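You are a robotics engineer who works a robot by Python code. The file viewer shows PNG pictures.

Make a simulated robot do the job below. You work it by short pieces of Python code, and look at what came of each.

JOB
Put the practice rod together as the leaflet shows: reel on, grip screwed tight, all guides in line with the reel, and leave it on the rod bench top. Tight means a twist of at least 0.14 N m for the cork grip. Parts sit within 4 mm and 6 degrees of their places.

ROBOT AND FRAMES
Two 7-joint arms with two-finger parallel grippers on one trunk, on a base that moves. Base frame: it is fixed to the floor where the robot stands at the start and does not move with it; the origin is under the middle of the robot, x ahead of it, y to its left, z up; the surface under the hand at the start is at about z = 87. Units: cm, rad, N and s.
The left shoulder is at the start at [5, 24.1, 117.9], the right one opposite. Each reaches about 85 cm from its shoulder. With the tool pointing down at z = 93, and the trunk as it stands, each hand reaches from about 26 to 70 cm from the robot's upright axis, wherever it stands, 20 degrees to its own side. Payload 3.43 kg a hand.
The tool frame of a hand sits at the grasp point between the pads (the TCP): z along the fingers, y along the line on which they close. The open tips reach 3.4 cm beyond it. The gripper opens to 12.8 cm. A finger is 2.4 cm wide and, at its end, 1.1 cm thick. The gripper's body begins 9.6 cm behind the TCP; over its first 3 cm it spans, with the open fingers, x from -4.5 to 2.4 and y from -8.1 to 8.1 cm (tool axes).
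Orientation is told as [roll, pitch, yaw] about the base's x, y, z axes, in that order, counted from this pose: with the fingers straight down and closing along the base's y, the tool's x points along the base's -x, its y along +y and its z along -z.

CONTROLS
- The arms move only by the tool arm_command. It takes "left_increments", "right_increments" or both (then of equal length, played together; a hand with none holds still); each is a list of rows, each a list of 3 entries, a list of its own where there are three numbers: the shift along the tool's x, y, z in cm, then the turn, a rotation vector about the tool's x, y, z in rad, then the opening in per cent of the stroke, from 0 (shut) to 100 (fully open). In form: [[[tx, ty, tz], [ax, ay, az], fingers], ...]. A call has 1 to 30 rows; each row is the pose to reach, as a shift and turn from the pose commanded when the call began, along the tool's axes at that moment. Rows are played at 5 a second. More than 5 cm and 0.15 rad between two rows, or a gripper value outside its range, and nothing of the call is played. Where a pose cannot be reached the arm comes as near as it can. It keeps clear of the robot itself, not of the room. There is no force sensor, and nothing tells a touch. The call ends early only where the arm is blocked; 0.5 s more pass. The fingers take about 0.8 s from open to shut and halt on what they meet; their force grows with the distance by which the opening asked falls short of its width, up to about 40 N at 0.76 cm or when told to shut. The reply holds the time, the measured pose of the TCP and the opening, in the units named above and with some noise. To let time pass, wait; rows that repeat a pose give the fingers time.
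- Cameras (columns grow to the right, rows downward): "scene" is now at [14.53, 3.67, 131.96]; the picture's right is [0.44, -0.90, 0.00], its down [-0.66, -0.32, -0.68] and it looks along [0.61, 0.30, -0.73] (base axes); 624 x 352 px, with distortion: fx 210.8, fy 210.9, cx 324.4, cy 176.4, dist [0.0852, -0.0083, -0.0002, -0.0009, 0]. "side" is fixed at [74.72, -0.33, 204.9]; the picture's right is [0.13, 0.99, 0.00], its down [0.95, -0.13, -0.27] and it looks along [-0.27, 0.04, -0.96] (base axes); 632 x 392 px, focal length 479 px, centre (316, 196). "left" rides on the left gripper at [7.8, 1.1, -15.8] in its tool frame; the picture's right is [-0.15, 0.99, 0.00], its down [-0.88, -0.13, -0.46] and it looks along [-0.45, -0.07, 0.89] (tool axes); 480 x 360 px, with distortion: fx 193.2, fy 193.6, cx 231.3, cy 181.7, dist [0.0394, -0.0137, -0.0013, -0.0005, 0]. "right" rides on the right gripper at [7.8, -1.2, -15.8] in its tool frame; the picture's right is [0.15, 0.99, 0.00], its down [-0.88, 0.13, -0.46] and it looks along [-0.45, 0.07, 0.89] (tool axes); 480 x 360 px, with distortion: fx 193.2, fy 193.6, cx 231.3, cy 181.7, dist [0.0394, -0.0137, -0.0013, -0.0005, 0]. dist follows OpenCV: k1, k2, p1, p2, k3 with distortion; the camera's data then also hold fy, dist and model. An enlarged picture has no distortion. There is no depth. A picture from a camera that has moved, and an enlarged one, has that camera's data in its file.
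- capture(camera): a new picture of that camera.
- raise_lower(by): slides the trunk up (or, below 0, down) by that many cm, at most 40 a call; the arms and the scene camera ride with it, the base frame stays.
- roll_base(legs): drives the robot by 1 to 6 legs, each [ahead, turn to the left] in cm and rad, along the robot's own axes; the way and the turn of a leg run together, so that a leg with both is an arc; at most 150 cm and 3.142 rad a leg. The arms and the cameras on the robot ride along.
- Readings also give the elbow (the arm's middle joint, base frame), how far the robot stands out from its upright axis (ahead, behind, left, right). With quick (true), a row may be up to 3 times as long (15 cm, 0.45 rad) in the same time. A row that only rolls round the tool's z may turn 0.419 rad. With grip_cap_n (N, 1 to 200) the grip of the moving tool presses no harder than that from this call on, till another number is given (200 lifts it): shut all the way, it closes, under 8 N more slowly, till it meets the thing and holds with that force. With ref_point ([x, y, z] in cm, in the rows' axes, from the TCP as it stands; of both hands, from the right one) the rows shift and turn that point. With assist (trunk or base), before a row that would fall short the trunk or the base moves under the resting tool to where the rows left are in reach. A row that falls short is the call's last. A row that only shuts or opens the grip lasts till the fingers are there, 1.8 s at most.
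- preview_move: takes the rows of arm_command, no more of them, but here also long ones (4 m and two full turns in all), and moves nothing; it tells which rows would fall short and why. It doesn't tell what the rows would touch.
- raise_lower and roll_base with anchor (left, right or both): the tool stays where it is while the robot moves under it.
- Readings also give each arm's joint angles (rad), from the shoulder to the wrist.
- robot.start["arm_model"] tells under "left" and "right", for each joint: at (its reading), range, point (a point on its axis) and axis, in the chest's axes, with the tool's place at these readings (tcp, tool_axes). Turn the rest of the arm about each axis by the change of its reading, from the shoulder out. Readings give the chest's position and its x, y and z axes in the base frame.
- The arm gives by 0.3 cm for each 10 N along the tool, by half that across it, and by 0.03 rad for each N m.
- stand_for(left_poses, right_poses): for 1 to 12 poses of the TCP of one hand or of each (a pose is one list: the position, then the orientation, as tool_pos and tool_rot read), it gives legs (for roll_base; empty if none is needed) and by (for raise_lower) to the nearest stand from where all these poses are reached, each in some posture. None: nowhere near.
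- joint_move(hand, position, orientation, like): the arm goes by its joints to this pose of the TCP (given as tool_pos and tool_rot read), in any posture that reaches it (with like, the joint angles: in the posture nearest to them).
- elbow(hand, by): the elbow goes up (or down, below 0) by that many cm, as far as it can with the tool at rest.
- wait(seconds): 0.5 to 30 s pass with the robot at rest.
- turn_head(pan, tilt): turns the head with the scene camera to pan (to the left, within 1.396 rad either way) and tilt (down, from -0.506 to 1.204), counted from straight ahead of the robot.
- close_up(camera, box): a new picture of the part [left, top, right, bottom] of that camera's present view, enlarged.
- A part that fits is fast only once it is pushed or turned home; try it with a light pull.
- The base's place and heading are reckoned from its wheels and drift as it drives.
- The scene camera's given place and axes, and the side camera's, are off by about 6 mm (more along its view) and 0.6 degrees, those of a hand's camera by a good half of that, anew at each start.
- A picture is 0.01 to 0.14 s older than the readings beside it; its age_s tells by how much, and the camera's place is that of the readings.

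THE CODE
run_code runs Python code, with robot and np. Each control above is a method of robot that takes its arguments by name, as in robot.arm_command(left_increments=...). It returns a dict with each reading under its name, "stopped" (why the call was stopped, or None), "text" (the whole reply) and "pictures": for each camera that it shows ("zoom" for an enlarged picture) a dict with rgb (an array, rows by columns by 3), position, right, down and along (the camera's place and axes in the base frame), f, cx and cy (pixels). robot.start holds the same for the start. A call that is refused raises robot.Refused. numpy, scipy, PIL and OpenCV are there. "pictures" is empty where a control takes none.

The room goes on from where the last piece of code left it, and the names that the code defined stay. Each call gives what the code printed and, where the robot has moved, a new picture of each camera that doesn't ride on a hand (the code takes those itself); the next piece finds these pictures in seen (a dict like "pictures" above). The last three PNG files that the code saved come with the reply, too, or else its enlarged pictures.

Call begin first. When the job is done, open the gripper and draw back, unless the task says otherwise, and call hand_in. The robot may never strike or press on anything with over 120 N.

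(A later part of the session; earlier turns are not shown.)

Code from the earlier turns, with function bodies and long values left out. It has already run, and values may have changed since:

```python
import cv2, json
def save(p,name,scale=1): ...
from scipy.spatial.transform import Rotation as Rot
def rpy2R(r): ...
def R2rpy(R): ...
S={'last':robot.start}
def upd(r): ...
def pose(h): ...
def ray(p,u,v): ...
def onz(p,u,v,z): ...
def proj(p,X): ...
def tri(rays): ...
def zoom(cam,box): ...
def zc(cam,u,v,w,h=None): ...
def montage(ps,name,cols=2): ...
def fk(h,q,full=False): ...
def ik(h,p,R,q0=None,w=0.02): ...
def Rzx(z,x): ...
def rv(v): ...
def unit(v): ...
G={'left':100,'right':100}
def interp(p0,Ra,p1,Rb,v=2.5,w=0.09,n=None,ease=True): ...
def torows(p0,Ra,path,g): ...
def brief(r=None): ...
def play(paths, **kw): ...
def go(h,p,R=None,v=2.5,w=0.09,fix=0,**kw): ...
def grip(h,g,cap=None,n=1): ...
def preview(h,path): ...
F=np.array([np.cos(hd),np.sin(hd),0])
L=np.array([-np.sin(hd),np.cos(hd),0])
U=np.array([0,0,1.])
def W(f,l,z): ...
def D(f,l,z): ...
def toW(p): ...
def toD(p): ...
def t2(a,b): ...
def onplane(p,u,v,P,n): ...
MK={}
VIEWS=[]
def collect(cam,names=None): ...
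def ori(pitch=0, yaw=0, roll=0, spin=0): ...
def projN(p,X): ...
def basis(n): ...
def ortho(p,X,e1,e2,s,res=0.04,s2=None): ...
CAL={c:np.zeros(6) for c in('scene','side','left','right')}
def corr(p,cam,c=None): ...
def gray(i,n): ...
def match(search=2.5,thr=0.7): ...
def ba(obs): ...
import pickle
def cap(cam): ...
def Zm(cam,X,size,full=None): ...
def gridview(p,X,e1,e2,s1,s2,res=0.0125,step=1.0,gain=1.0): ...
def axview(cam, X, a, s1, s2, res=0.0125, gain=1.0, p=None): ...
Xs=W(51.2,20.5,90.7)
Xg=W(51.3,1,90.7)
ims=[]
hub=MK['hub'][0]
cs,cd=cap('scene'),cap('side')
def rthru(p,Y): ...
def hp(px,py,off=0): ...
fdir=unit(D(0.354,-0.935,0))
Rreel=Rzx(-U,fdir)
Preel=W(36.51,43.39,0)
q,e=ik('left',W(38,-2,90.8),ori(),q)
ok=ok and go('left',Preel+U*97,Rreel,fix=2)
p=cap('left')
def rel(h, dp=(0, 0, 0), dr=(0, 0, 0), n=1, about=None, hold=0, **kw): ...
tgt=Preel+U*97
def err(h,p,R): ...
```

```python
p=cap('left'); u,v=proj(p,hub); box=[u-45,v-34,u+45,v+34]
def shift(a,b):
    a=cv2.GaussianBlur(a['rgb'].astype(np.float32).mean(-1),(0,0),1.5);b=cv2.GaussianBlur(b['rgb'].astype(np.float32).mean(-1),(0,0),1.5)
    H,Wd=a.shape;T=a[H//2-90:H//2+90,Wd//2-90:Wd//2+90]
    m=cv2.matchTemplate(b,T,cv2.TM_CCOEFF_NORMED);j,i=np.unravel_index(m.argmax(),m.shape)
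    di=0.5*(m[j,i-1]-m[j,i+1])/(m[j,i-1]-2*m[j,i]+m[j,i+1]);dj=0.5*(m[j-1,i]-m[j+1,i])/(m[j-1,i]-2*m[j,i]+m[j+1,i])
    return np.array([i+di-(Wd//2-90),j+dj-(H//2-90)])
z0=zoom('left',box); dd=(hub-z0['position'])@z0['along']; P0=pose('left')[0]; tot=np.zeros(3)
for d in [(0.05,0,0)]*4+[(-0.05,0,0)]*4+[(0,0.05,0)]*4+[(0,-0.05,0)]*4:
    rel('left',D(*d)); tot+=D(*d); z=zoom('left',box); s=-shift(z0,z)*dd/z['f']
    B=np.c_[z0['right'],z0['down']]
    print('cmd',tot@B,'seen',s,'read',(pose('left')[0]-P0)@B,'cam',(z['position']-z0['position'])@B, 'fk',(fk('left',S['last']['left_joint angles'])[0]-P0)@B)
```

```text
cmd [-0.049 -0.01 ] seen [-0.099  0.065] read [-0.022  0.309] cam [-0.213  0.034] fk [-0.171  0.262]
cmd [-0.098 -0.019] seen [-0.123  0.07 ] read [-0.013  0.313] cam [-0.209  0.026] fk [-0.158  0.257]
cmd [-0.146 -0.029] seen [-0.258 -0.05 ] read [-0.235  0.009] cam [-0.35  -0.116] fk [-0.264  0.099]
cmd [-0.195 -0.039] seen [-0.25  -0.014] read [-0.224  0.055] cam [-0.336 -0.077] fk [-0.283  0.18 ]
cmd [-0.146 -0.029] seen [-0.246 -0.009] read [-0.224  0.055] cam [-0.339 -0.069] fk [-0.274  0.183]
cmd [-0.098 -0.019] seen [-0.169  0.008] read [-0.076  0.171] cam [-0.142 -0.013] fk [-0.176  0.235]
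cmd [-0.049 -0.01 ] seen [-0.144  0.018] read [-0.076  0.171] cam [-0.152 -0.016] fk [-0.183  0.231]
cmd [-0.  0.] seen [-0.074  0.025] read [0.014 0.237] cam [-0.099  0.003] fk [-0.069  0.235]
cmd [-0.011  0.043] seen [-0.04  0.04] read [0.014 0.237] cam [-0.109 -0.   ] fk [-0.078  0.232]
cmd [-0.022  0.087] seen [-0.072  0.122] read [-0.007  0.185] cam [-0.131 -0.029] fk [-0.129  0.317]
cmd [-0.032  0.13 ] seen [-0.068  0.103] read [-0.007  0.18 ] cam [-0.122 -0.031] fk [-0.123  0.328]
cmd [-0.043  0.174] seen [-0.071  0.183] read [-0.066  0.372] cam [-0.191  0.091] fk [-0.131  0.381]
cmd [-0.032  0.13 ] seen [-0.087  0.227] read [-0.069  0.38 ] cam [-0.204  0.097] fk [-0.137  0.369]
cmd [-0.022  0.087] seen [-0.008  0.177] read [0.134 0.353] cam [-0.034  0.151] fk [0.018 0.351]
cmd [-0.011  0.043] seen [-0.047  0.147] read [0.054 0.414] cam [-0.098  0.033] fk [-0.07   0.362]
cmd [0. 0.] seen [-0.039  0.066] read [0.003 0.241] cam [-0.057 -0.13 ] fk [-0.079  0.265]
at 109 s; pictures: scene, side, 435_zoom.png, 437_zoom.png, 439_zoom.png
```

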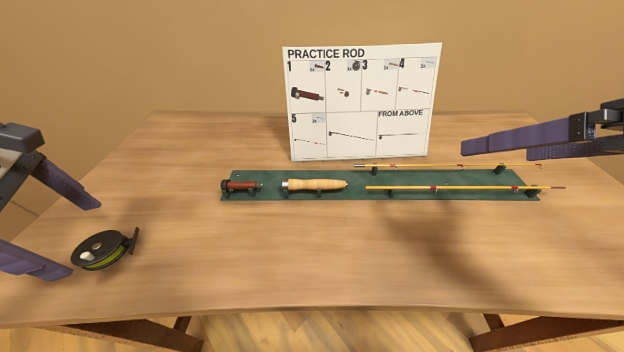

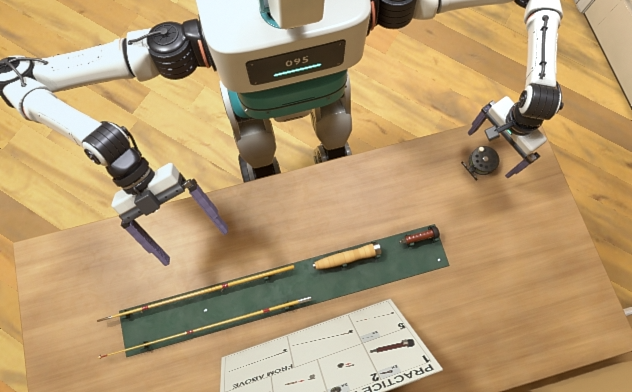

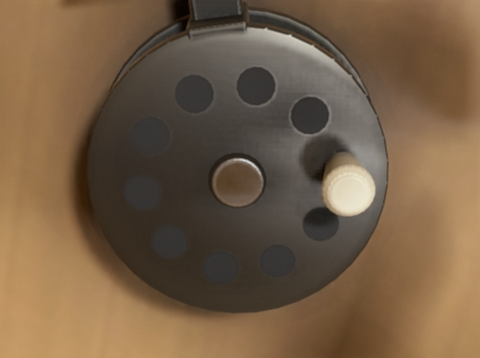

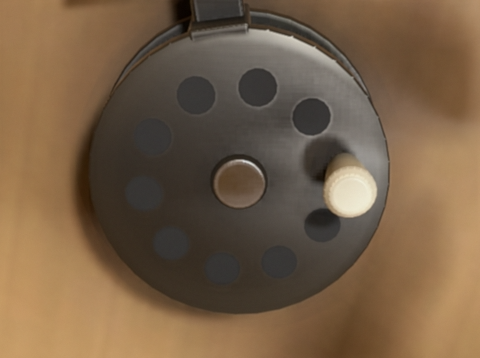

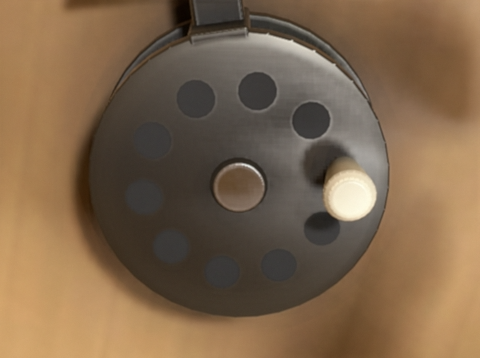

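```python
def meas(h):
    r=S['last']; return np.array(r[h+'_tool_pos'],float), rpy2R(r[h+'_tool_rot'])
C={h:meas(h) for h in('left','right')}
def pose(h): return C[h][0].copy(),C[h][1].copy()
def blend(h,k=0.25):
    p,R=C[h];pm,Rm=meas(h); pf,Rf=fk(h,S['last'][h+'_joint angles'])
    C[h]=(p+k*(pm-p),rv(k*Rot.from_matrix(Rm@R.T).as_rotvec())@R)
def dev(h):
    p,R=C[h];pm,Rm=meas(h); return toD(pm-p),np.degrees(toD(Rot.from_matrix(Rm@R.T).as_rotvec()))
def play(paths,**kw):
    n=max(len(v) for v in paths.values())
    paths={h:list(v)+[v[-1]]*(n-len(v)) for h,v in paths.items()}
    i=0
    while i<n:
        j=min(n,i+30)
        for h,v in paths.items():
            for k in range(i,j):
                if np.linalg.norm(Rot.from_matrix(C[h][1].T@v[k][1]).as_rotvec())>2.9: j=max(i+1,k);break
        a={h+'_increments':torows(*C[h],v[i:j],G[h]) for h,v in paths.items()}
        r=upd(robot.arm_command(**a,**kw))
        extra=[l for l in r['text'].split('\n') if any(s in l for s in('short','block','stop','back'))]
        if r['stopped'] or extra:
            print('STOP',r['stopped'],extra)
            for h in paths: C[h]=meas(h)
            return False
        for h,v in paths.items(): C[h]=(np.array(v[j-1][0]),np.array(v[j-1][1]))
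        i=j
    return True
def go(h,p,R=None,v=2.5,w=0.09,free=True,**kw):
    p0,Ra=pose(h); p=np.array(p,float); R=Ra if R is None else R
    path=interp(p0,Ra,p,R,v,w)
    ok=play({h:path+[path[-1]]},**kw)
    if ok and free: blend(h)
    return ok
def wait(s=0.5): return upd(robot.wait(seconds=s))
for z in (96,95,94.5,95,94,93): go('left',Preel+U*z,Rreel); print(dev('left'))
grip('left',75)
go('left',Preel+U*91.5,Rreel,v=0.6); print(dev('left'))
go('left',Preel+U*90.65,Rreel,v=0.3,free=False); print(dev('left'))
montage([Zm('scene',Preel+U*89,22),Zm('side',Preel+U*89,22)],'a.png')
```

```text
(array([-0.036, -0.024, -0.15 ]), array([-0.021,  0.176,  0.055]))
(array([ 0.102, -0.005, -0.052]), array([-0.021,  0.176,  0.055]))
(array([0.026, 0.043, 0.   ]), array([-0.006,  0.136,  0.055]))
(array([-0.026, -0.003,  0.06 ]), array([-0.006,  0.136,  0.055]))
(array([ 0.027, -0.002, -0.097]), array([-0.006,  0.136,  0.055]))
(array([0.035, 0.11 , 0.   ]), array([ 0.035,  0.151, -0.16 ]))
(array([ 0.026, -0.07 , -0.12 ]), array([ 0.035,  0.151, -0.16 ]))
(array([ 0.063,  0.044, -0.01 ]), array([-0.107, -0.041,  0.13 ]))
at 118 s; pictures: scene, side, a.png
```

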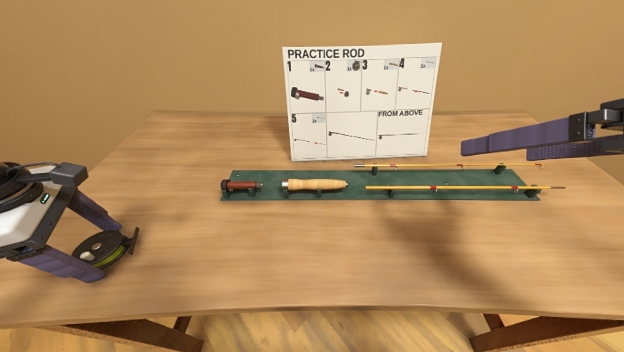

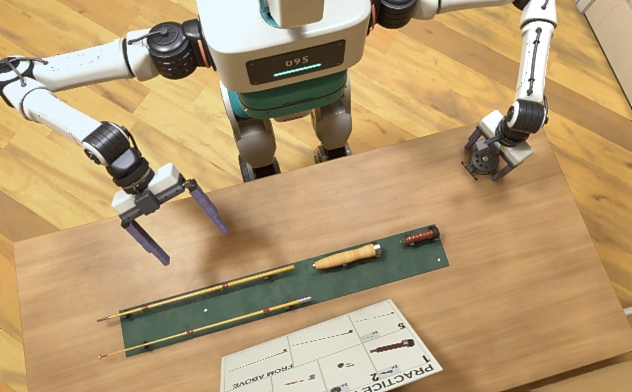

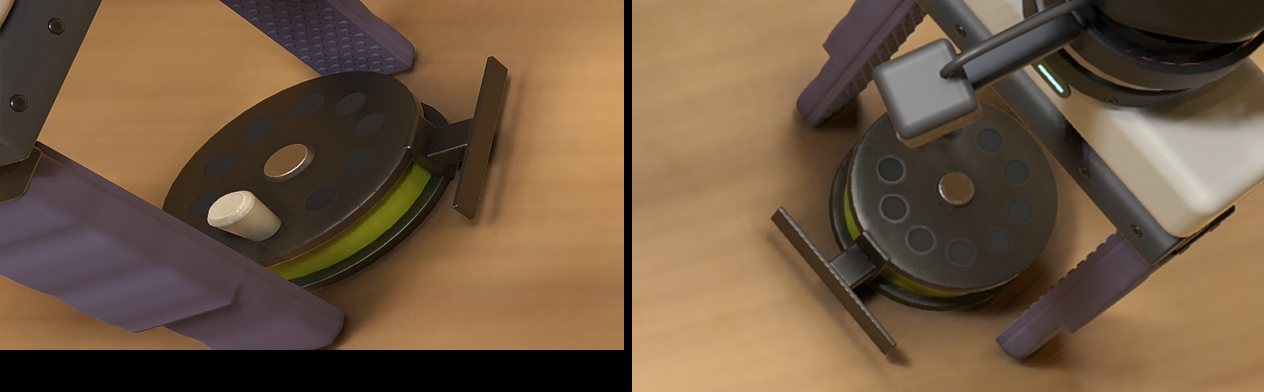

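```python
print(grip('left',0,cap=25)); wait(0.5); print(S['last']['left_grip_width'],dev('left'))
go('left',Preel+U*95,Rreel,v=1.0); print(S['last']['left_grip_width'],dev('left'))
montage([Zm('scene',Preel+U*93,22),Zm('left',Preel+U*93,18)],'a.png')
```

```text
7.15
7.14 (array([ 0.024, -0.092, -0.01 ]), array([-0.087, -0.094,  0.13 ]))
7.14 (array([-0.006, -0.081,  0.037]), array([-0.065, -0.071,  0.098]))
at 121 s; pictures: scene, side, a.png
```

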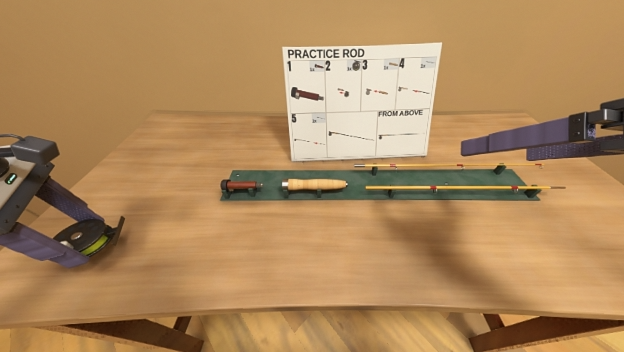

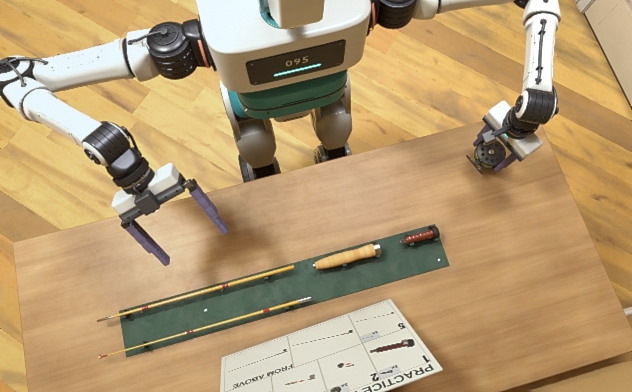

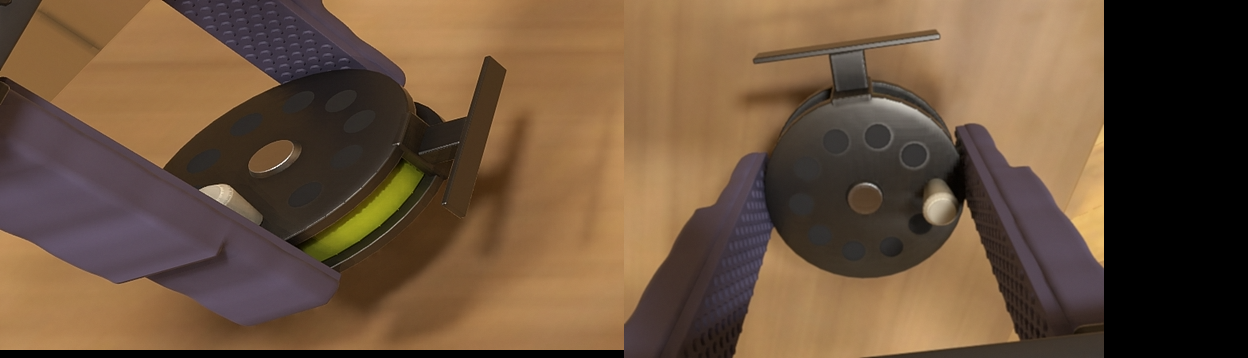

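```python
P2=W(38,-3,0)
ok=go('left',W(38,25,96),ori(0,60)) and go('left',P2+U*94,ori())
print(ok,dev('left'))
if ok:
    go('left',P2+U*91.3,v=0.7); go('left',P2+U*90.55,v=0.2,free=False); print(dev('left'))
    print(grip('left',75))
    go('left',P2+U*99,v=1.5)
    go('left',W(42,26,104),ori(0,45))
brief()
Xh=P2+U*89.8
montage([gridview(Zm(c,Xh,26),Xh,-L,-F,6,6,0.02,gain=1.5) for c in('side','scene')],'a.png',2)
```

```text
True (array([-0.052,  0.078,  0.   ]), array([ 0.129, -0.215, -0.086]))
(array([-0.06 , -0.129,  0.08 ]), array([ 0.039, -0.247,  0.022]))
9.63
L [45.23, 32.29, 103.97] [-0.005, 0.003, 0.917] w 9.63 q [1.761, 0.99, -1.482, 1.916, 1.758, -1.759, 1.735]
R [52.7, -23.25, 110.14] [0.322, -0.724, 0.101] w 12.79 q [1.693, 1.644, -1.306, 2.354, -1.543, 1.105, -2.459]
at 136 s; pictures: scene, side, a.png
```

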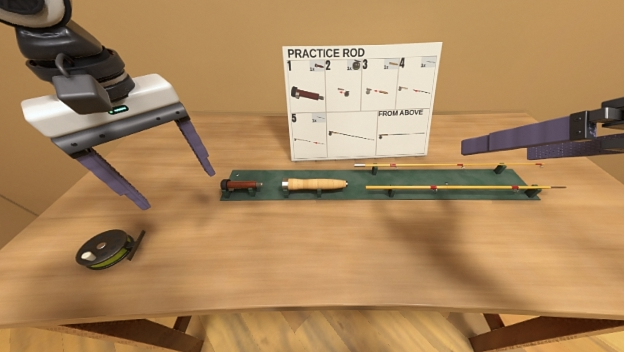

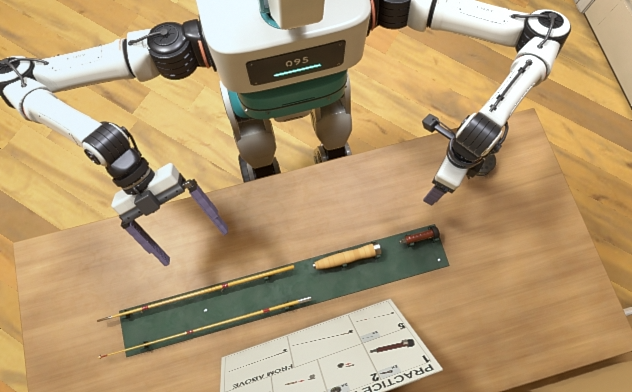

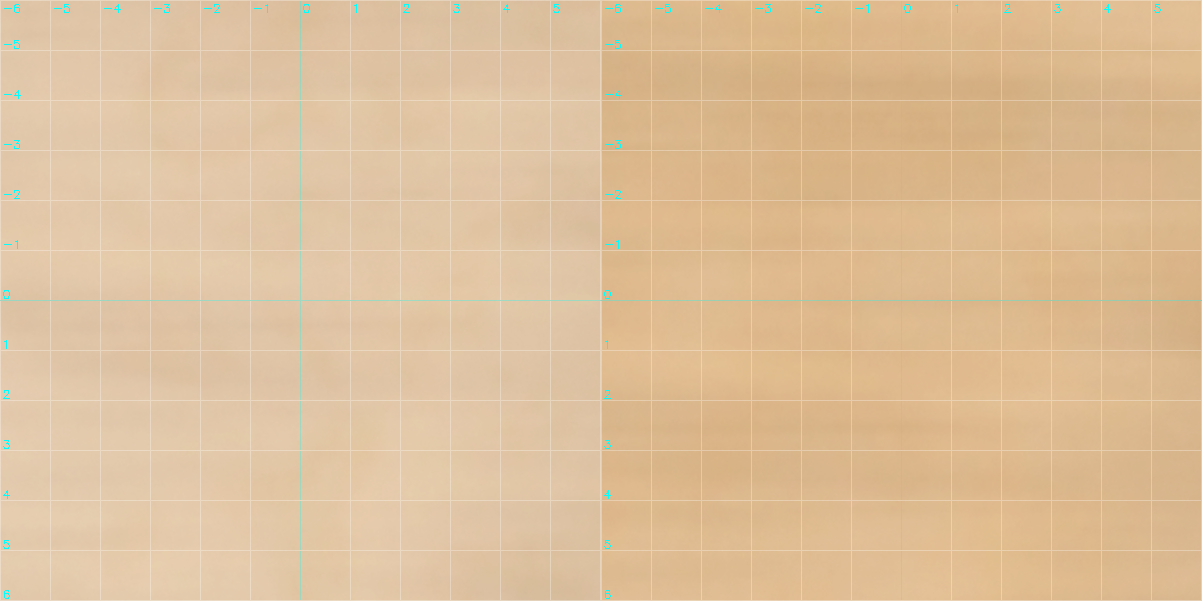

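```python
go('left',W(36,26,112),ori(30,0))
Xh=W(36.5,42.5,89.9)
montage([gridview(Zm(c,Xh,30),Xh,-L,-F,7,7,0.02,gain=1.5) for c in('side','scene')],'a.png',2)
print(S['last']['text'])
import os; print(os.listdir('.')[:20],len(os.listdir('.')))
p,R=pose('left')
montage([Zm('scene',p+R@np.array([0,4.8,1]),12),Zm('side',p+R@np.array([0,-4.8,1]),12),Zm('left',p+R@np.array([0,4.8,0]),9),Zm('left',p+R@np.array([0,-4.8,0]),9)],'b.png')
```

```text
time: 138.8
left_tool_pos: [39.39, 31.49, 112.01]
left_tool_rot: [-0.004, -0.525, 0.136]
left_grip_width: 9.63
left_joint angles: [1.969, 1.25, -1.283, 2.447, 1.676, -1.707, 1.201]
left_elbow: [15.56, 55.52, 122.36]
right_tool_pos: [52.69, -23.24, 110.15]
right_tool_rot: [0.322, -0.724, 0.101]
right_grip_width: 12.79
right_joint angles: [1.698, 1.641, -1.3, 2.351, -1.536, 1.114, -2.459]
right_elbow: [19.31, -53.05, 117.75]
left joints allow a turn about the tool's z of: [4.189, -1.745]
trunk travel left (down, up): [-34.9, 5.2]
robot x, y, heading: [7.1, 1.05, 0.13]
stands out: [46.4, 28.0, 59.0, 61.5]
chest position: [7.06, 0.92, 117.43]
chest axes: [[0.9912, 0.1326, 0.0003], [-0.1326, 0.9912, -0.0002], [-0.0003, 0.0002, 1.0]]
head pan, tilt: [0.0, 0.801]
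['now.json', '.link', 'cal.pkl', '.new', 'a.png', '.mark', 'c.png', '.shown', 'printed.txt', 'pics', 'b.png'] 11
at 139 s; pictures: scene, side, a.png, b.png
```

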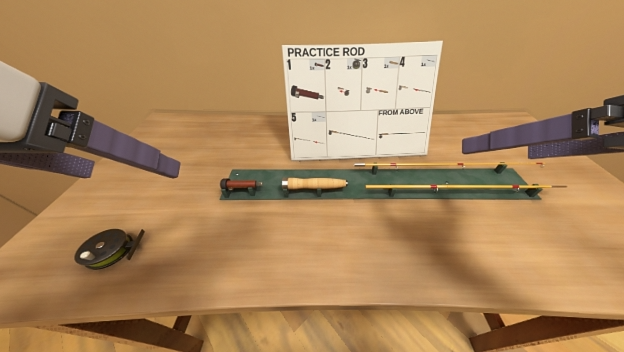

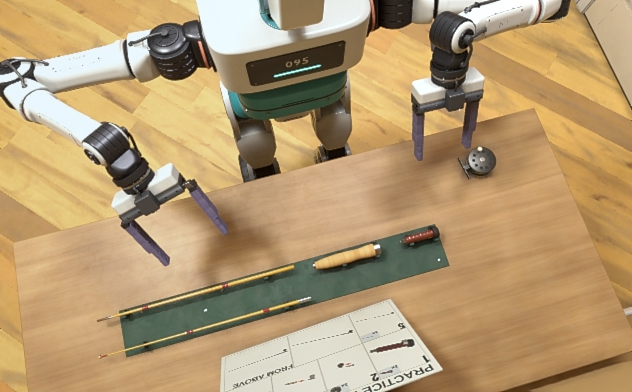

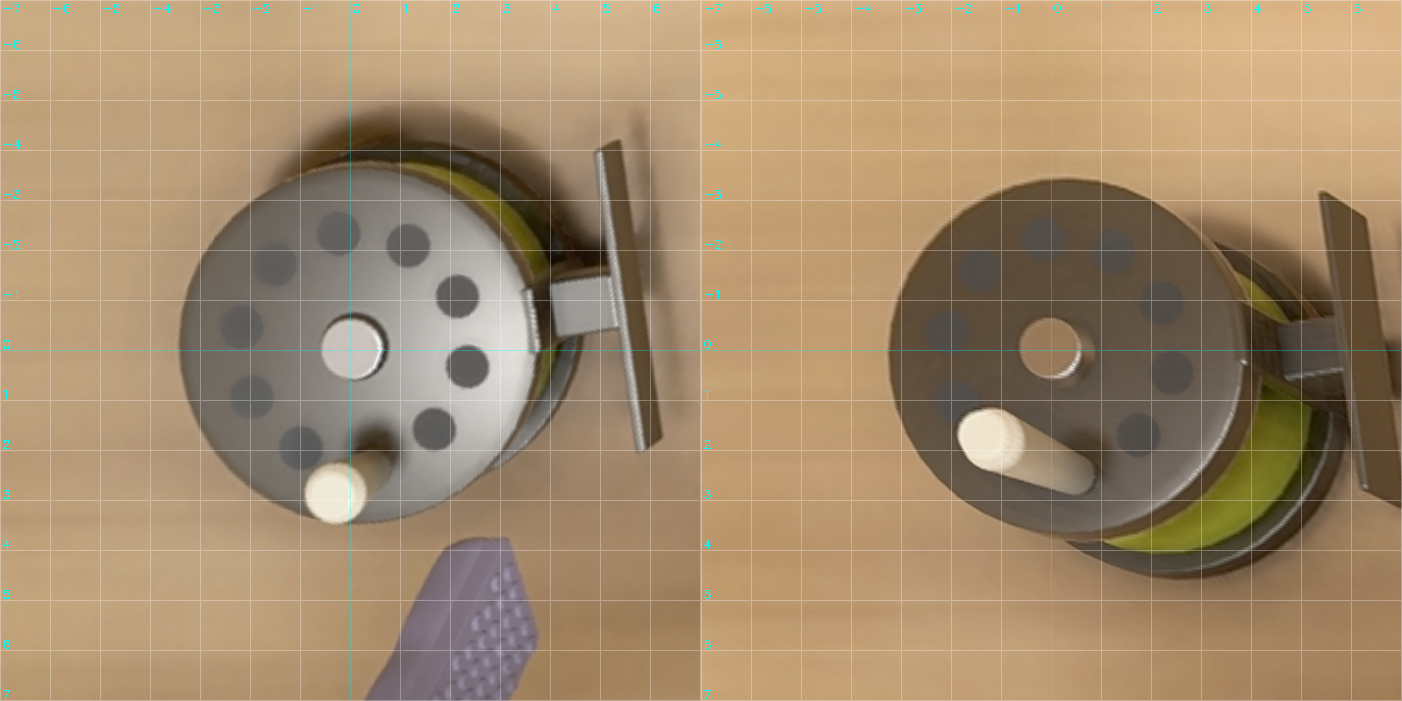

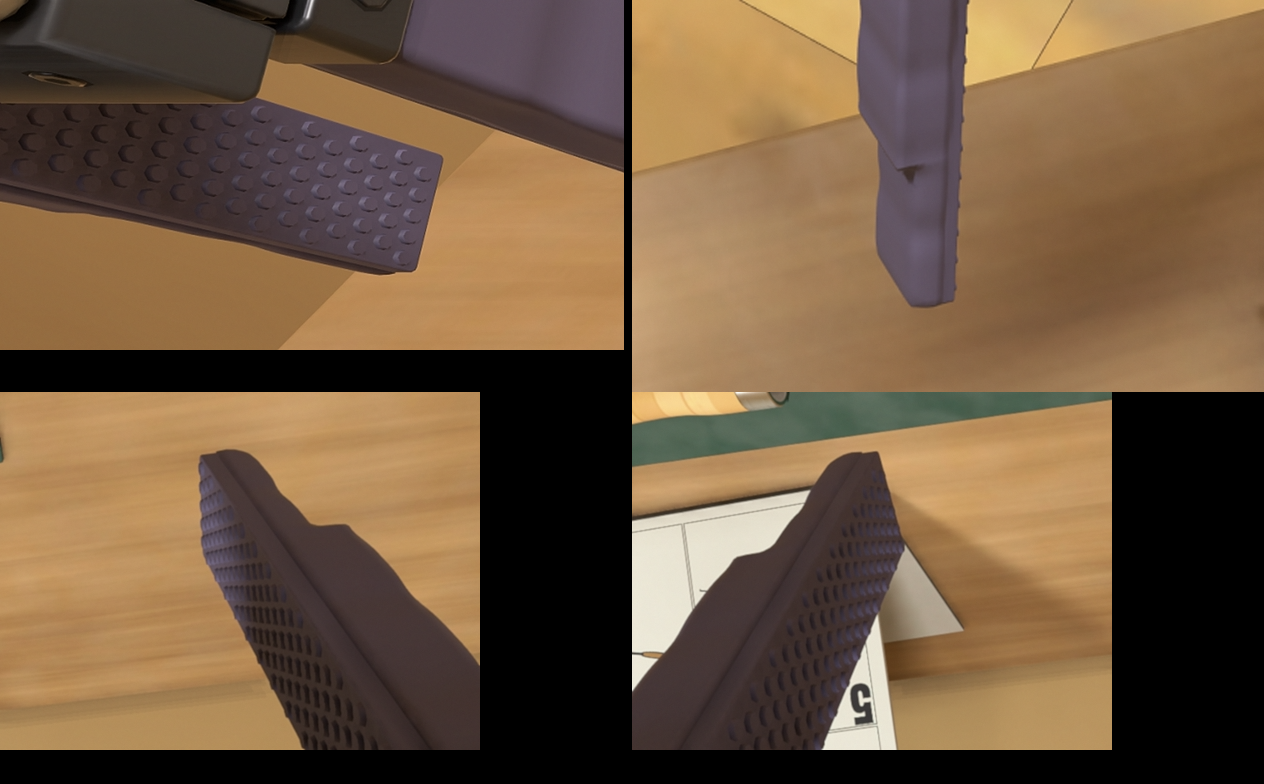

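```python
Preel=W(36.55,42.5,0); fdir=unit(D(0.14,-0.99,0)); Rreel=Rzx(-U,fdir)
go('left',Preel+U*102,ori(0,50)); go('left',Preel+U*96,Rreel)
for z in (94.5,93,92): go('left',Preel+U*z,Rreel,v=1)
go('left',Preel+U*90.55,Rreel,v=0.3,free=False); print(dev('left'))
box=[150,70,320,198]
ims=[zoom('left',box)]
print(grip('left',0,cap=200)); ims.append(zoom('left',box))
rel('left',U*0.6,n=3); ims.append(zoom('left',box)); print(S['last']['left_grip_width'])
for i in range(3):
    wait(2); ims.append(zoom('left',box)); print(S['last']['left_grip_width'],shift(ims[1],ims[-1]))
montage(ims,'a.png',3)
montage([Zm('scene',Preel+U*89,16),Zm('side',Preel+U*89,16)],'b.png')
```

```text
(array([-0.163,  0.   ,  0.   ]), array([-0.024, -0.235,  0.213]))
7.12
7.12
7.12 [-0.178  0.171]
7.12 [-0.173  0.166]
7.12 [-0.177  0.169]
at 157 s; pictures: scene, side, a.png, b.png
```

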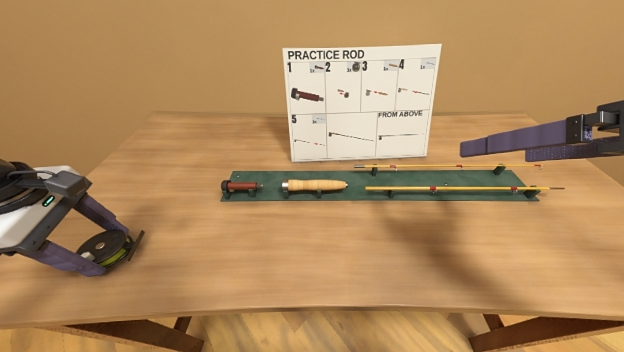

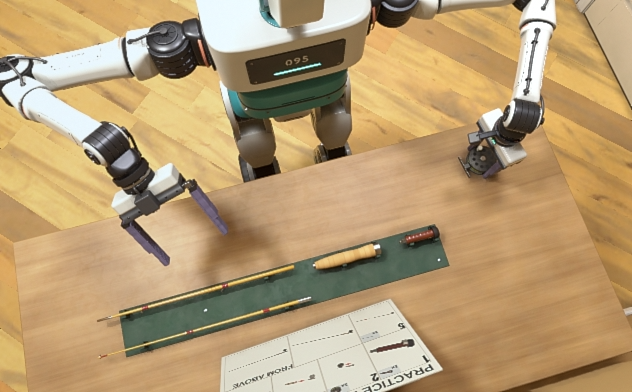

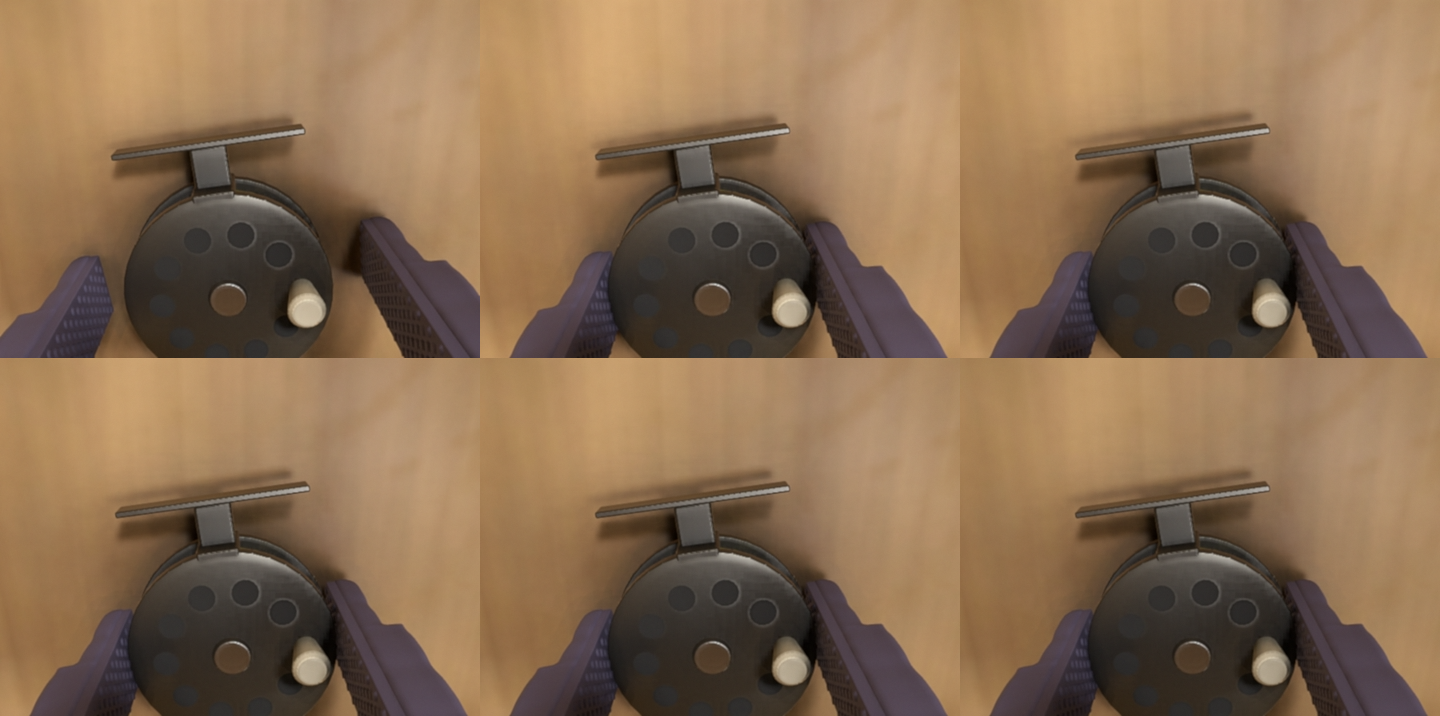

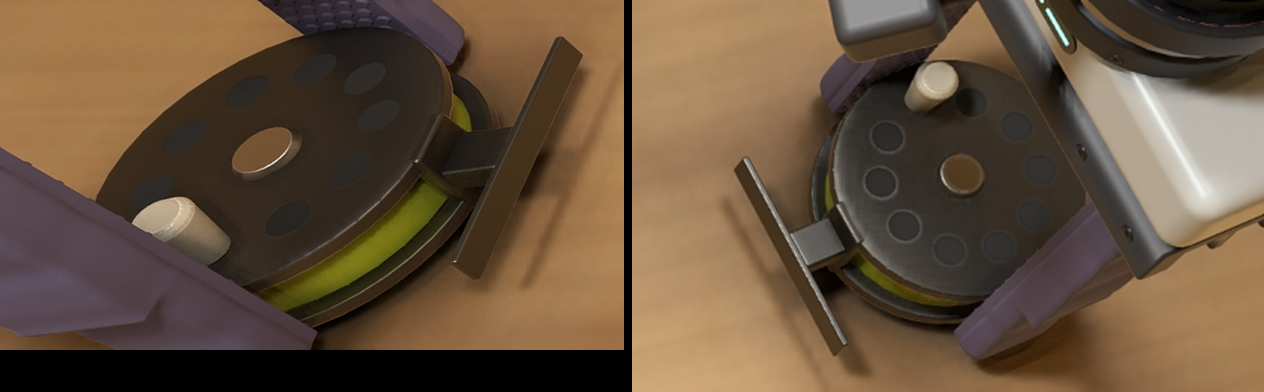

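```python
ref=zoom('left',box)
p0,Ra=pose('left'); p0[2]=91.4
legs=interp(p0,Ra,P2+U*91.4,ori(),n=10,ease=False)
for p,R in legs:
    ok=go('left',p,R,v=1.2,w=0.05)
    z=zoom('left',box); s=shift(ref,z); w=S['last']['left_grip_width']
    print(ok,w,s,dev('left')[0],S['last']['chest position'][2])
    if not ok or abs(w-7.12)>0.1 or np.abs(s).max()>4: break
save(z,'a.png')
```

```text
True 7.12 [-0.356  0.176] [-0.014  0.001  0.037] 118.08
True 7.12 [-0.57   0.443] [-0.105 -0.077 -0.09 ] 118.08
True 7.12 [-0.83   0.645] [ 0.035 -0.118 -0.015] 118.22
True 7.12 [-0.614  0.741] [ 0.156 -0.081 -0.06 ] 118.22
True 7.12 [-0.532  0.698] [-0.034  0.066  0.023] 118.21
True 7.12 [-0.508  0.519] [-0.067 -0.027  0.052] 118.21
True 7.12 [-0.572  0.289] [ 0.039 -0.041 -0.06 ] 118.18
True 7.12 [-0.586  0.214] [ 0.024 -0.061 -0.188] 118.18
True 7.12 [-0.286  0.17 ] [-0.141  0.052 -0.03 ] 118.24
Traceback (most recent call last):
  File "code22", line 7, in <module>
    z=zoom('left',box); s=shift(ref,z); w=S['last']['left_grip_width']
                          ~~~~~^^^^^^^
  File "code16", line 7, in shift
    di=0.5*(m[j,i-1]-m[j,i+1])/(m[j,i-1]-2*m[j,i]+m[j,i+1]);dj=0.5*(m[j-1,i]-m[j+1,i])/(m[j-1,i]-2*m[j,i]+m[j+1,i])
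                     ~^^^^^^^
IndexError: index 301 is out of bounds for axis 1 with size 301
at 171 s; pictures: scene, side, 527_zoom.png, 529_zoom.png, 531_zoom.png
```

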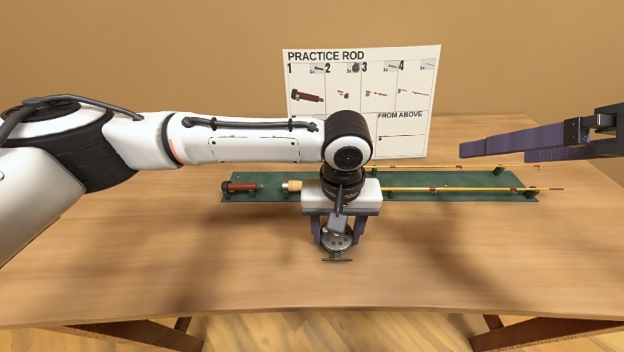

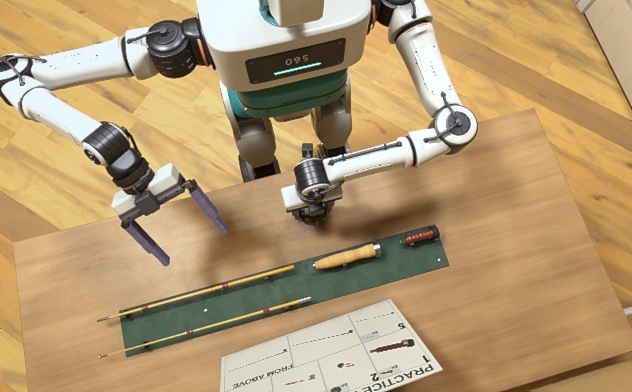

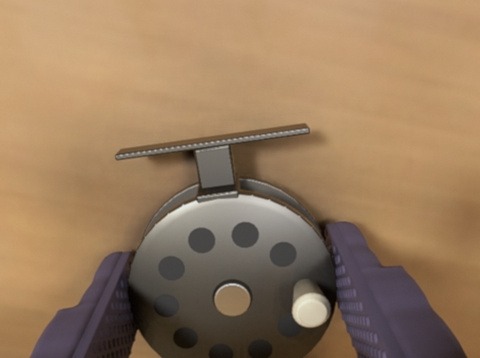

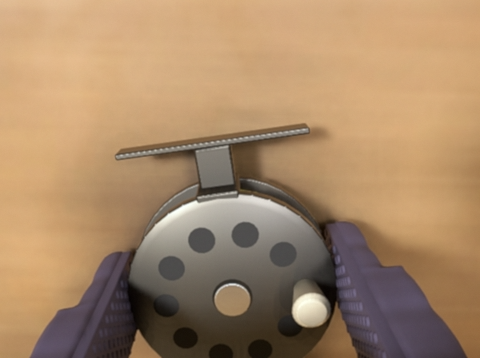

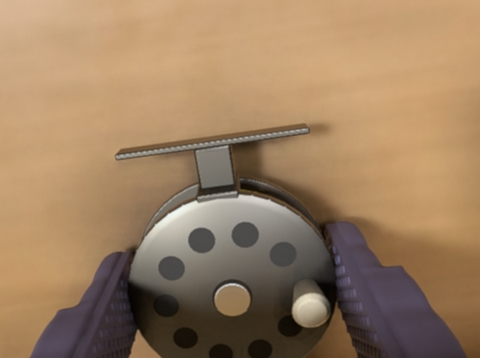

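```python
def shift(a,b,c=None,r=90,s=40):
    def pre(x):
        g=cv2.GaussianBlur(x['rgb'].astype(np.float32).mean(-1),(0,0),1.5)
        return np.hypot(cv2.Sobel(g,cv2.CV_32F,1,0),cv2.Sobel(g,cv2.CV_32F,0,1))
    a,b=pre(a),pre(b);H,Wd=a.shape; u,v=c or (Wd//2,H//2)
    T=a[v-r:v+r,u-r:u+r]; B=b[v-r-s:v+r+s,u-r-s:u+r+s]
    m=cv2.matchTemplate(B,T,cv2.TM_CCOEFF_NORMED);j,i=np.unravel_index(m.argmax(),m.shape)
    if min(i,j)==0 or max(i,j)==2*s: return np.array([99.,99.])
    di=0.5*(m[j,i-1]-m[j,i+1])/(m[j,i-1]-2*m[j,i]+m[j,i+1]);dj=0.5*(m[j-1,i]-m[j+1,i])/(m[j-1,i]-2*m[j,i]+m[j+1,i])
    return np.array([i+di-s,j+dj-s])
go('left',P2+U*90.7,ori(),v=0.3); ref=zoom('left',box)
print(grip('left',0,cap=25),shift(ref,zoom('left',box)))
wait(2); print(S['last']['left_grip_width'],shift(ref,zoom('left',box)))
go('left',P2+U*90.7+L*5,ori(0,18)); print(S['last']['left_grip_width'],shift(ref,zoom('left',box)))
go('left',P2+U*90.7,ori(0,0)); print(S['last']['left_grip_width'],shift(ref,zoom('left',box)))
save(zoom('left',box),'a.png')
```

```text
7.11 [0.03  0.023]
7.11 [0.036 0.018]
7.11 [-0.129  0.06 ]
7.11 [0.01  0.003]
at 178 s; pictures: scene, side, a.png
```

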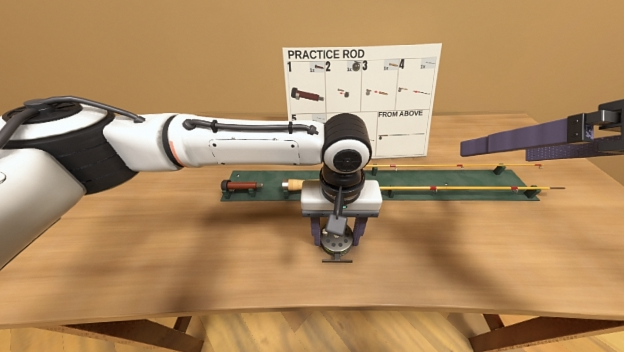

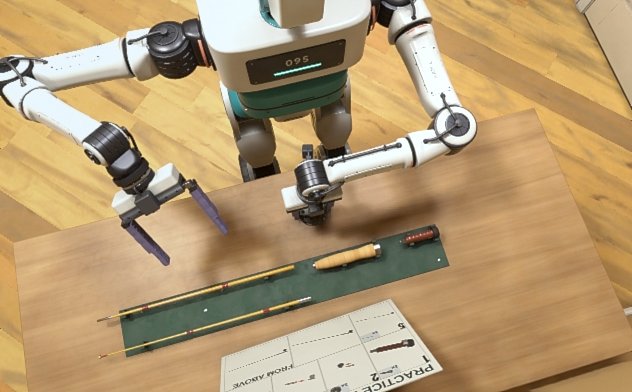

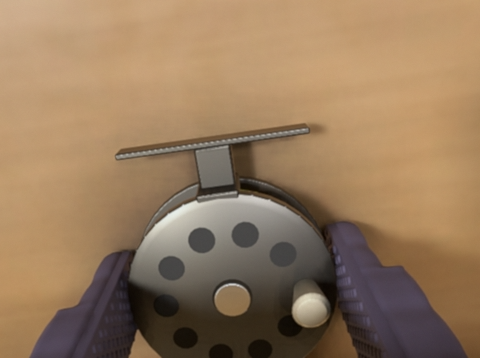

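```python
go('left',P2+U*90.48,ori(),v=0.15,free=False); print(dev('left'))
print(grip('left',72,cap=200))
go('left',P2+U*99,v=1.5)
a0=unit(D(0.01,-1,0)); Xseat=W(51.52,20.5,90.47)
Rs=Rzx(-U,a0); Ps=Xseat-0.35*a0+U*1.9
go('left',W(45,14,102),ori(0,45)); grip('left',40)
go('left',Ps+U*8,Rs)
for z in (6,4.5,3.5): go('left',Ps+U*z,Rs,v=1); print(dev('left'))
brief()
Xh=P2+U*89.8
montage([gridview(Zm(c,Xh,26),Xh,-L,-F,6,6,0.02,gain=1.5) for c in('side','scene')],'a.png',2)
montage([Zm('scene',Xseat+U,18),Zm('left',Xseat,14)],'b.png')
```

```text
(array([ 0.108, -0.081,  0.03 ]), array([-0.172, -0.   ,  0.057]))
9.22
(array([ 0.013, -0.038, -0.015]), array([ 0.17 ,  0.173, -0.077]))
(array([-0.024, -0.025,  0.067]), array([ 0.17 ,  0.173, -0.077]))
(array([ 0.028,  0.021, -0.082]), array([-0.042, -0.043,  0.095]))
L [55.49, 28.46, 95.76] [-0.001, 0.001, 1.716] w 5.1 q [1.555, 0.679, -1.503, 1.531, 1.555, -1.627, 2.435]
R [52.71, -23.25, 110.14] [0.322, -0.724, 0.101] w 12.79 q [1.674, 1.648, -1.302, 2.358, -1.552, 1.093, -2.459]
at 191 s; pictures: scene, side, a.png, b.png
```

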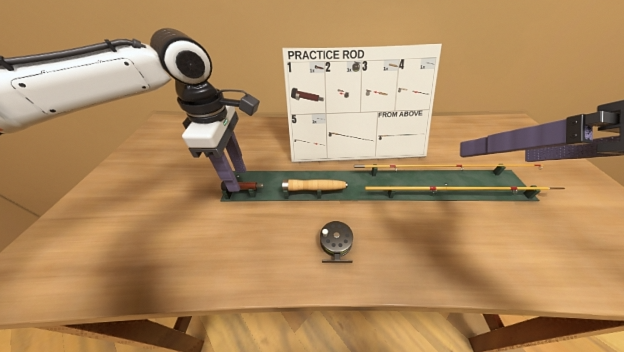

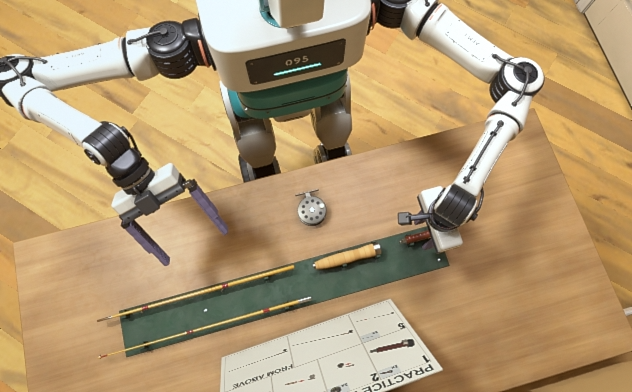

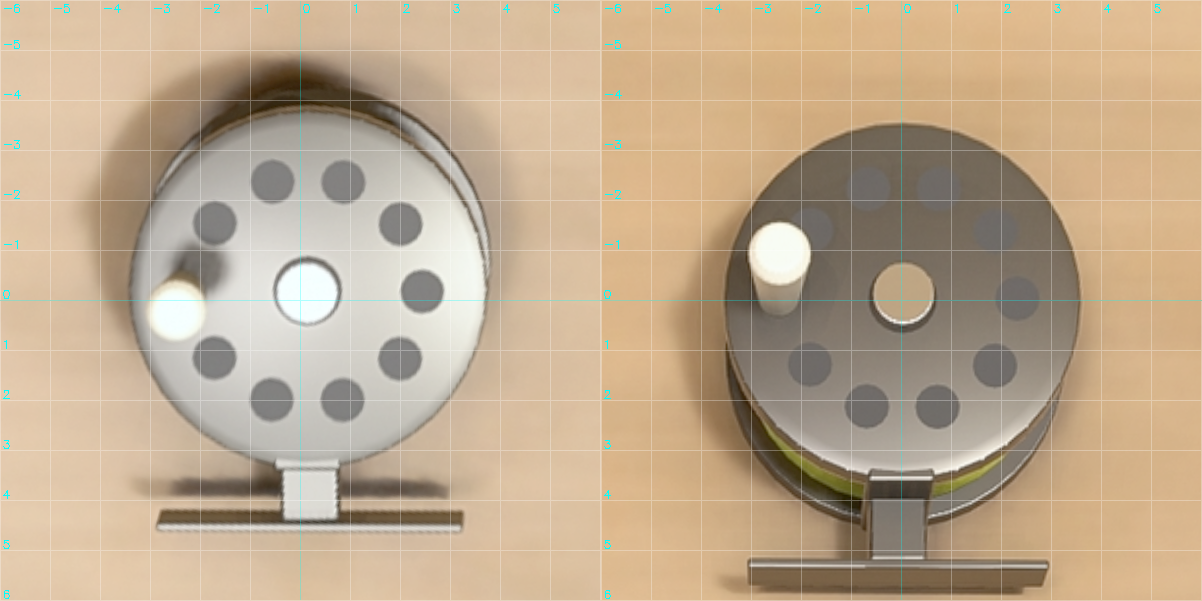

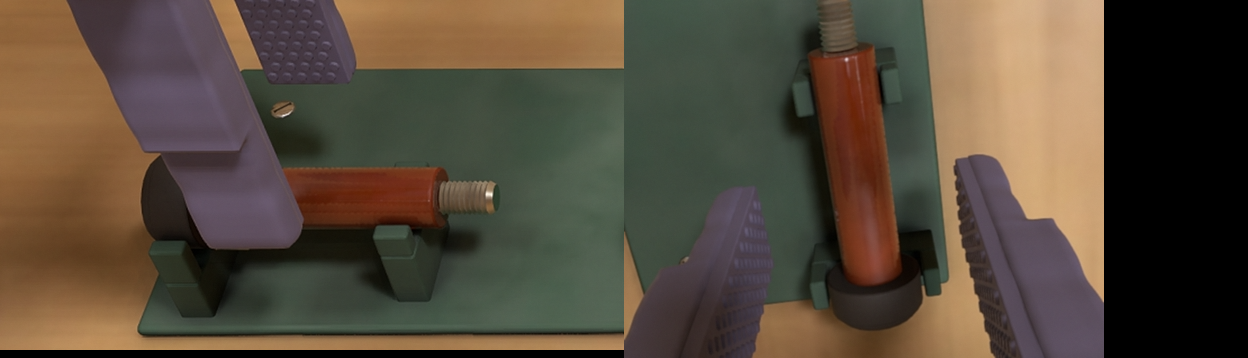

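```python
EXT={}
for h in('left','right'):
    ts=[];rs=[]
    for v in VIEWS:
        if v['cam']==h:
            p=np.array(v['last'][h+'_tool_pos']);R=rpy2R(v['last'][h+'_tool_rot']);c=corr(v['full'],h)
            ts.append(R.T@(c['position']-p)); rs.append(R.T@np.c_[c['right'],c['down'],c['along']])
    EXT[h]=(np.mean(ts,0),Rot.from_matrix(np.array(rs)).mean().as_matrix()); print(EXT[h][0],np.std(ts,0),np.degrees(np.std((Rot.from_matrix(np.array(rs))*Rot.from_matrix(EXT[h][1]).inv()).as_rotvec(),0)))
_corr=corr
def attach(p,h):
    q=dict(p);P,R=C[h];q['position']=P+R@EXT[h][0];M=R@EXT[h][1];q['right'],q['down'],q['along']=M[:,0],M[:,1],M[:,2];return q
def cap(cam):
    p=robot.capture(camera=cam)['pictures'][cam]
    return attach(p,cam) if cam in EXT else corr(p,cam)
def Zm(cam,X,size,full=None):
    p=full or cap(cam); H,Wd=p['rgb'].shape[:2]
    dd=(np.array(X)-p['position'])@p['along']; u,v=proj(p,X)
    w=min(Wd,max(Wd/9,p['f']*size/dd)); h=w*H/Wd
    u=np.clip(u,w/2,Wd-w/2);v=np.clip(v,h/2,H-h/2)
    z=zc(cam,u,v,w,h)
    return attach(z,cam) if cam in EXT else corr(z,cam)
go('left',Ps,Rs,v=0.7)
im1,_=axview('left',Xseat,a0,6,3,0.0125,1.3); im2,_=axview('scene',Xseat,a0,6,3,0.0125,1.3)
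montage([im1,im2],'a.png',1)
```

```text
[  7.965   0.911 -16.051] [0.115 0.055 0.076] [0.113 0.074 0.062]
[  8.036  -1.306 -16.063] [0.057 0.102 0.077] [0.051 0.042 0.055]
at 192 s; pictures: scene, side, a.png
```

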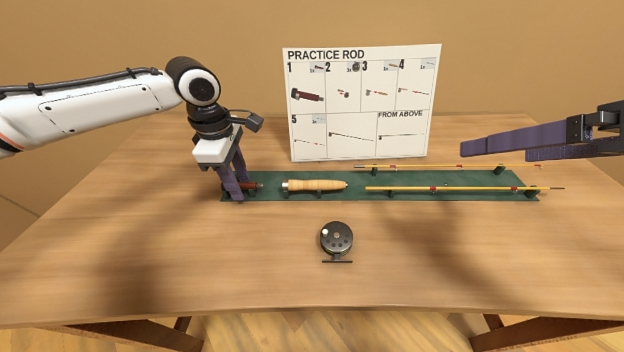

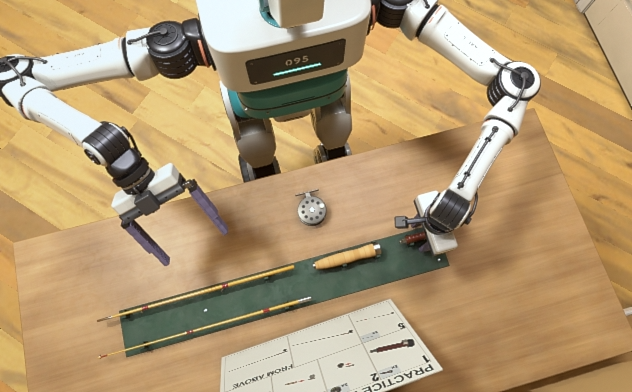

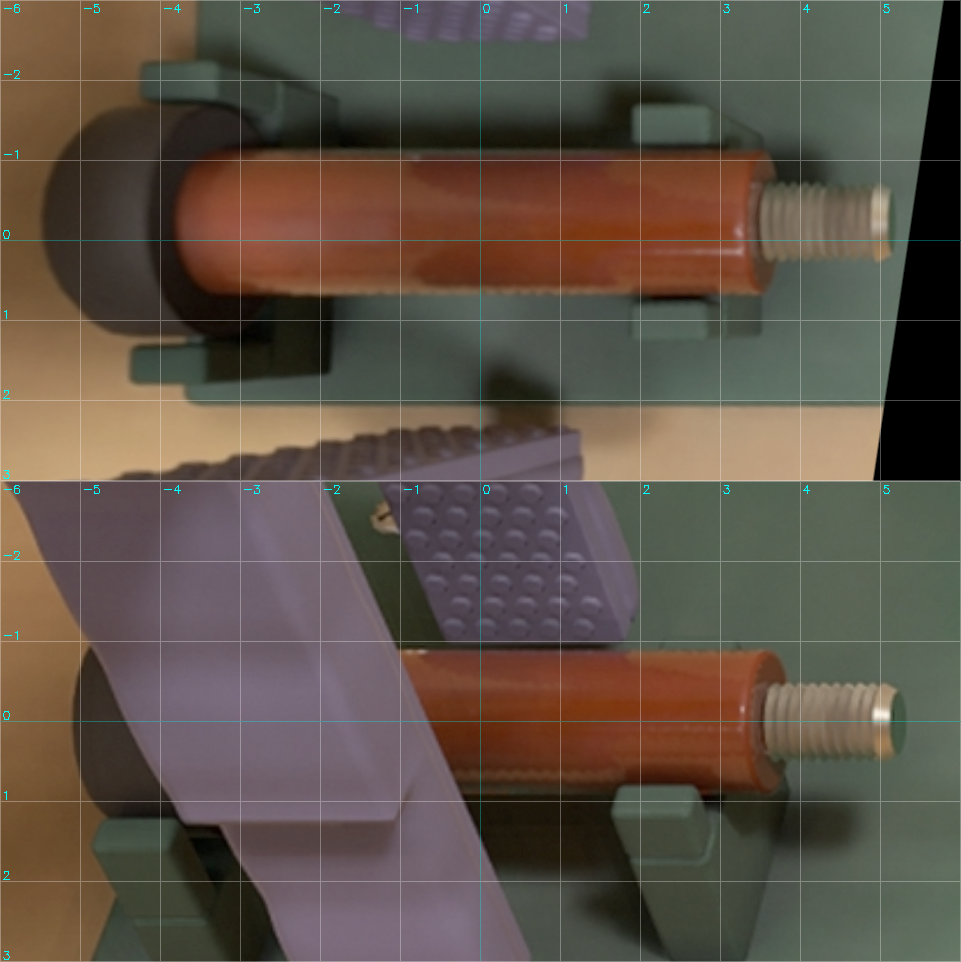

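```python
rel('left',F*0.1)
print(grip('left',0,cap=8)); print(grip('left',0,cap=200)); wait(0.5); print(S['last']['left_grip_width'],dev('left'))
rel('left',U*1.5,n=4); print(S['last']['left_grip_width'])
p,R=pose('left'); X=p+R@np.array([0.35,0,1.9])
im1,_=axview('left',X,R[:,0],6,3,0.0125,1.3); im2,_=axview('scene',X,R[:,0],6,3,0.0125,1.3)
montage([im1,im2],'a.png',1)
# posture check for the two-hand work place
Q=W(44,2,104)
hdir=unit(D(1,-1,0)); kdir=np.cross(hdir,U)
RL=Rzx(hdir,U); RR=Rzx(-kdir,-hdir)
print(ik('left',Q-1.9*hdir,RL)); print(ik('right',Q+5.9*hdir+2.2*kdir,RR))
for sp in (0,90,180,270): print(sp,ik('right',Q+U*13,ori(0,-sp+30)))
```

```text
1.73
1.67
1.67 (array([0.041, 0.013, 0.007]), array([-0.071, -0.044,  0.209]))
1.67
(array([ 1.107,  1.007, -1.705,  2.409,  2.39 ,  0.691,  1.814]), 0.014388423662861706)
(array([ 1.152,  0.979, -1.673,  2.288, -0.74 , -0.601, -2.827]), 0.011189576434553221)
0 (array([ 2.003,  0.071, -1.43 ,  1.229, -1.207,  1.862, -2.422]), 0.00864417100717963)
90 (array([ 2.086,  0.077, -1.558,  1.229, -1.096,  1.783, -0.888]), 0.0076361198643863926)
180 (array([ 2.22 ,  0.065, -1.762,  1.229, -0.916,  1.667,  0.608]), 0.008696211612076699)
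270 (array([ 1.766,  0.104, -1.089,  1.783, -1.496,  1.987, -2.982]), 14.518317206980207)
at 199 s; pictures: scene, side, a.png
```

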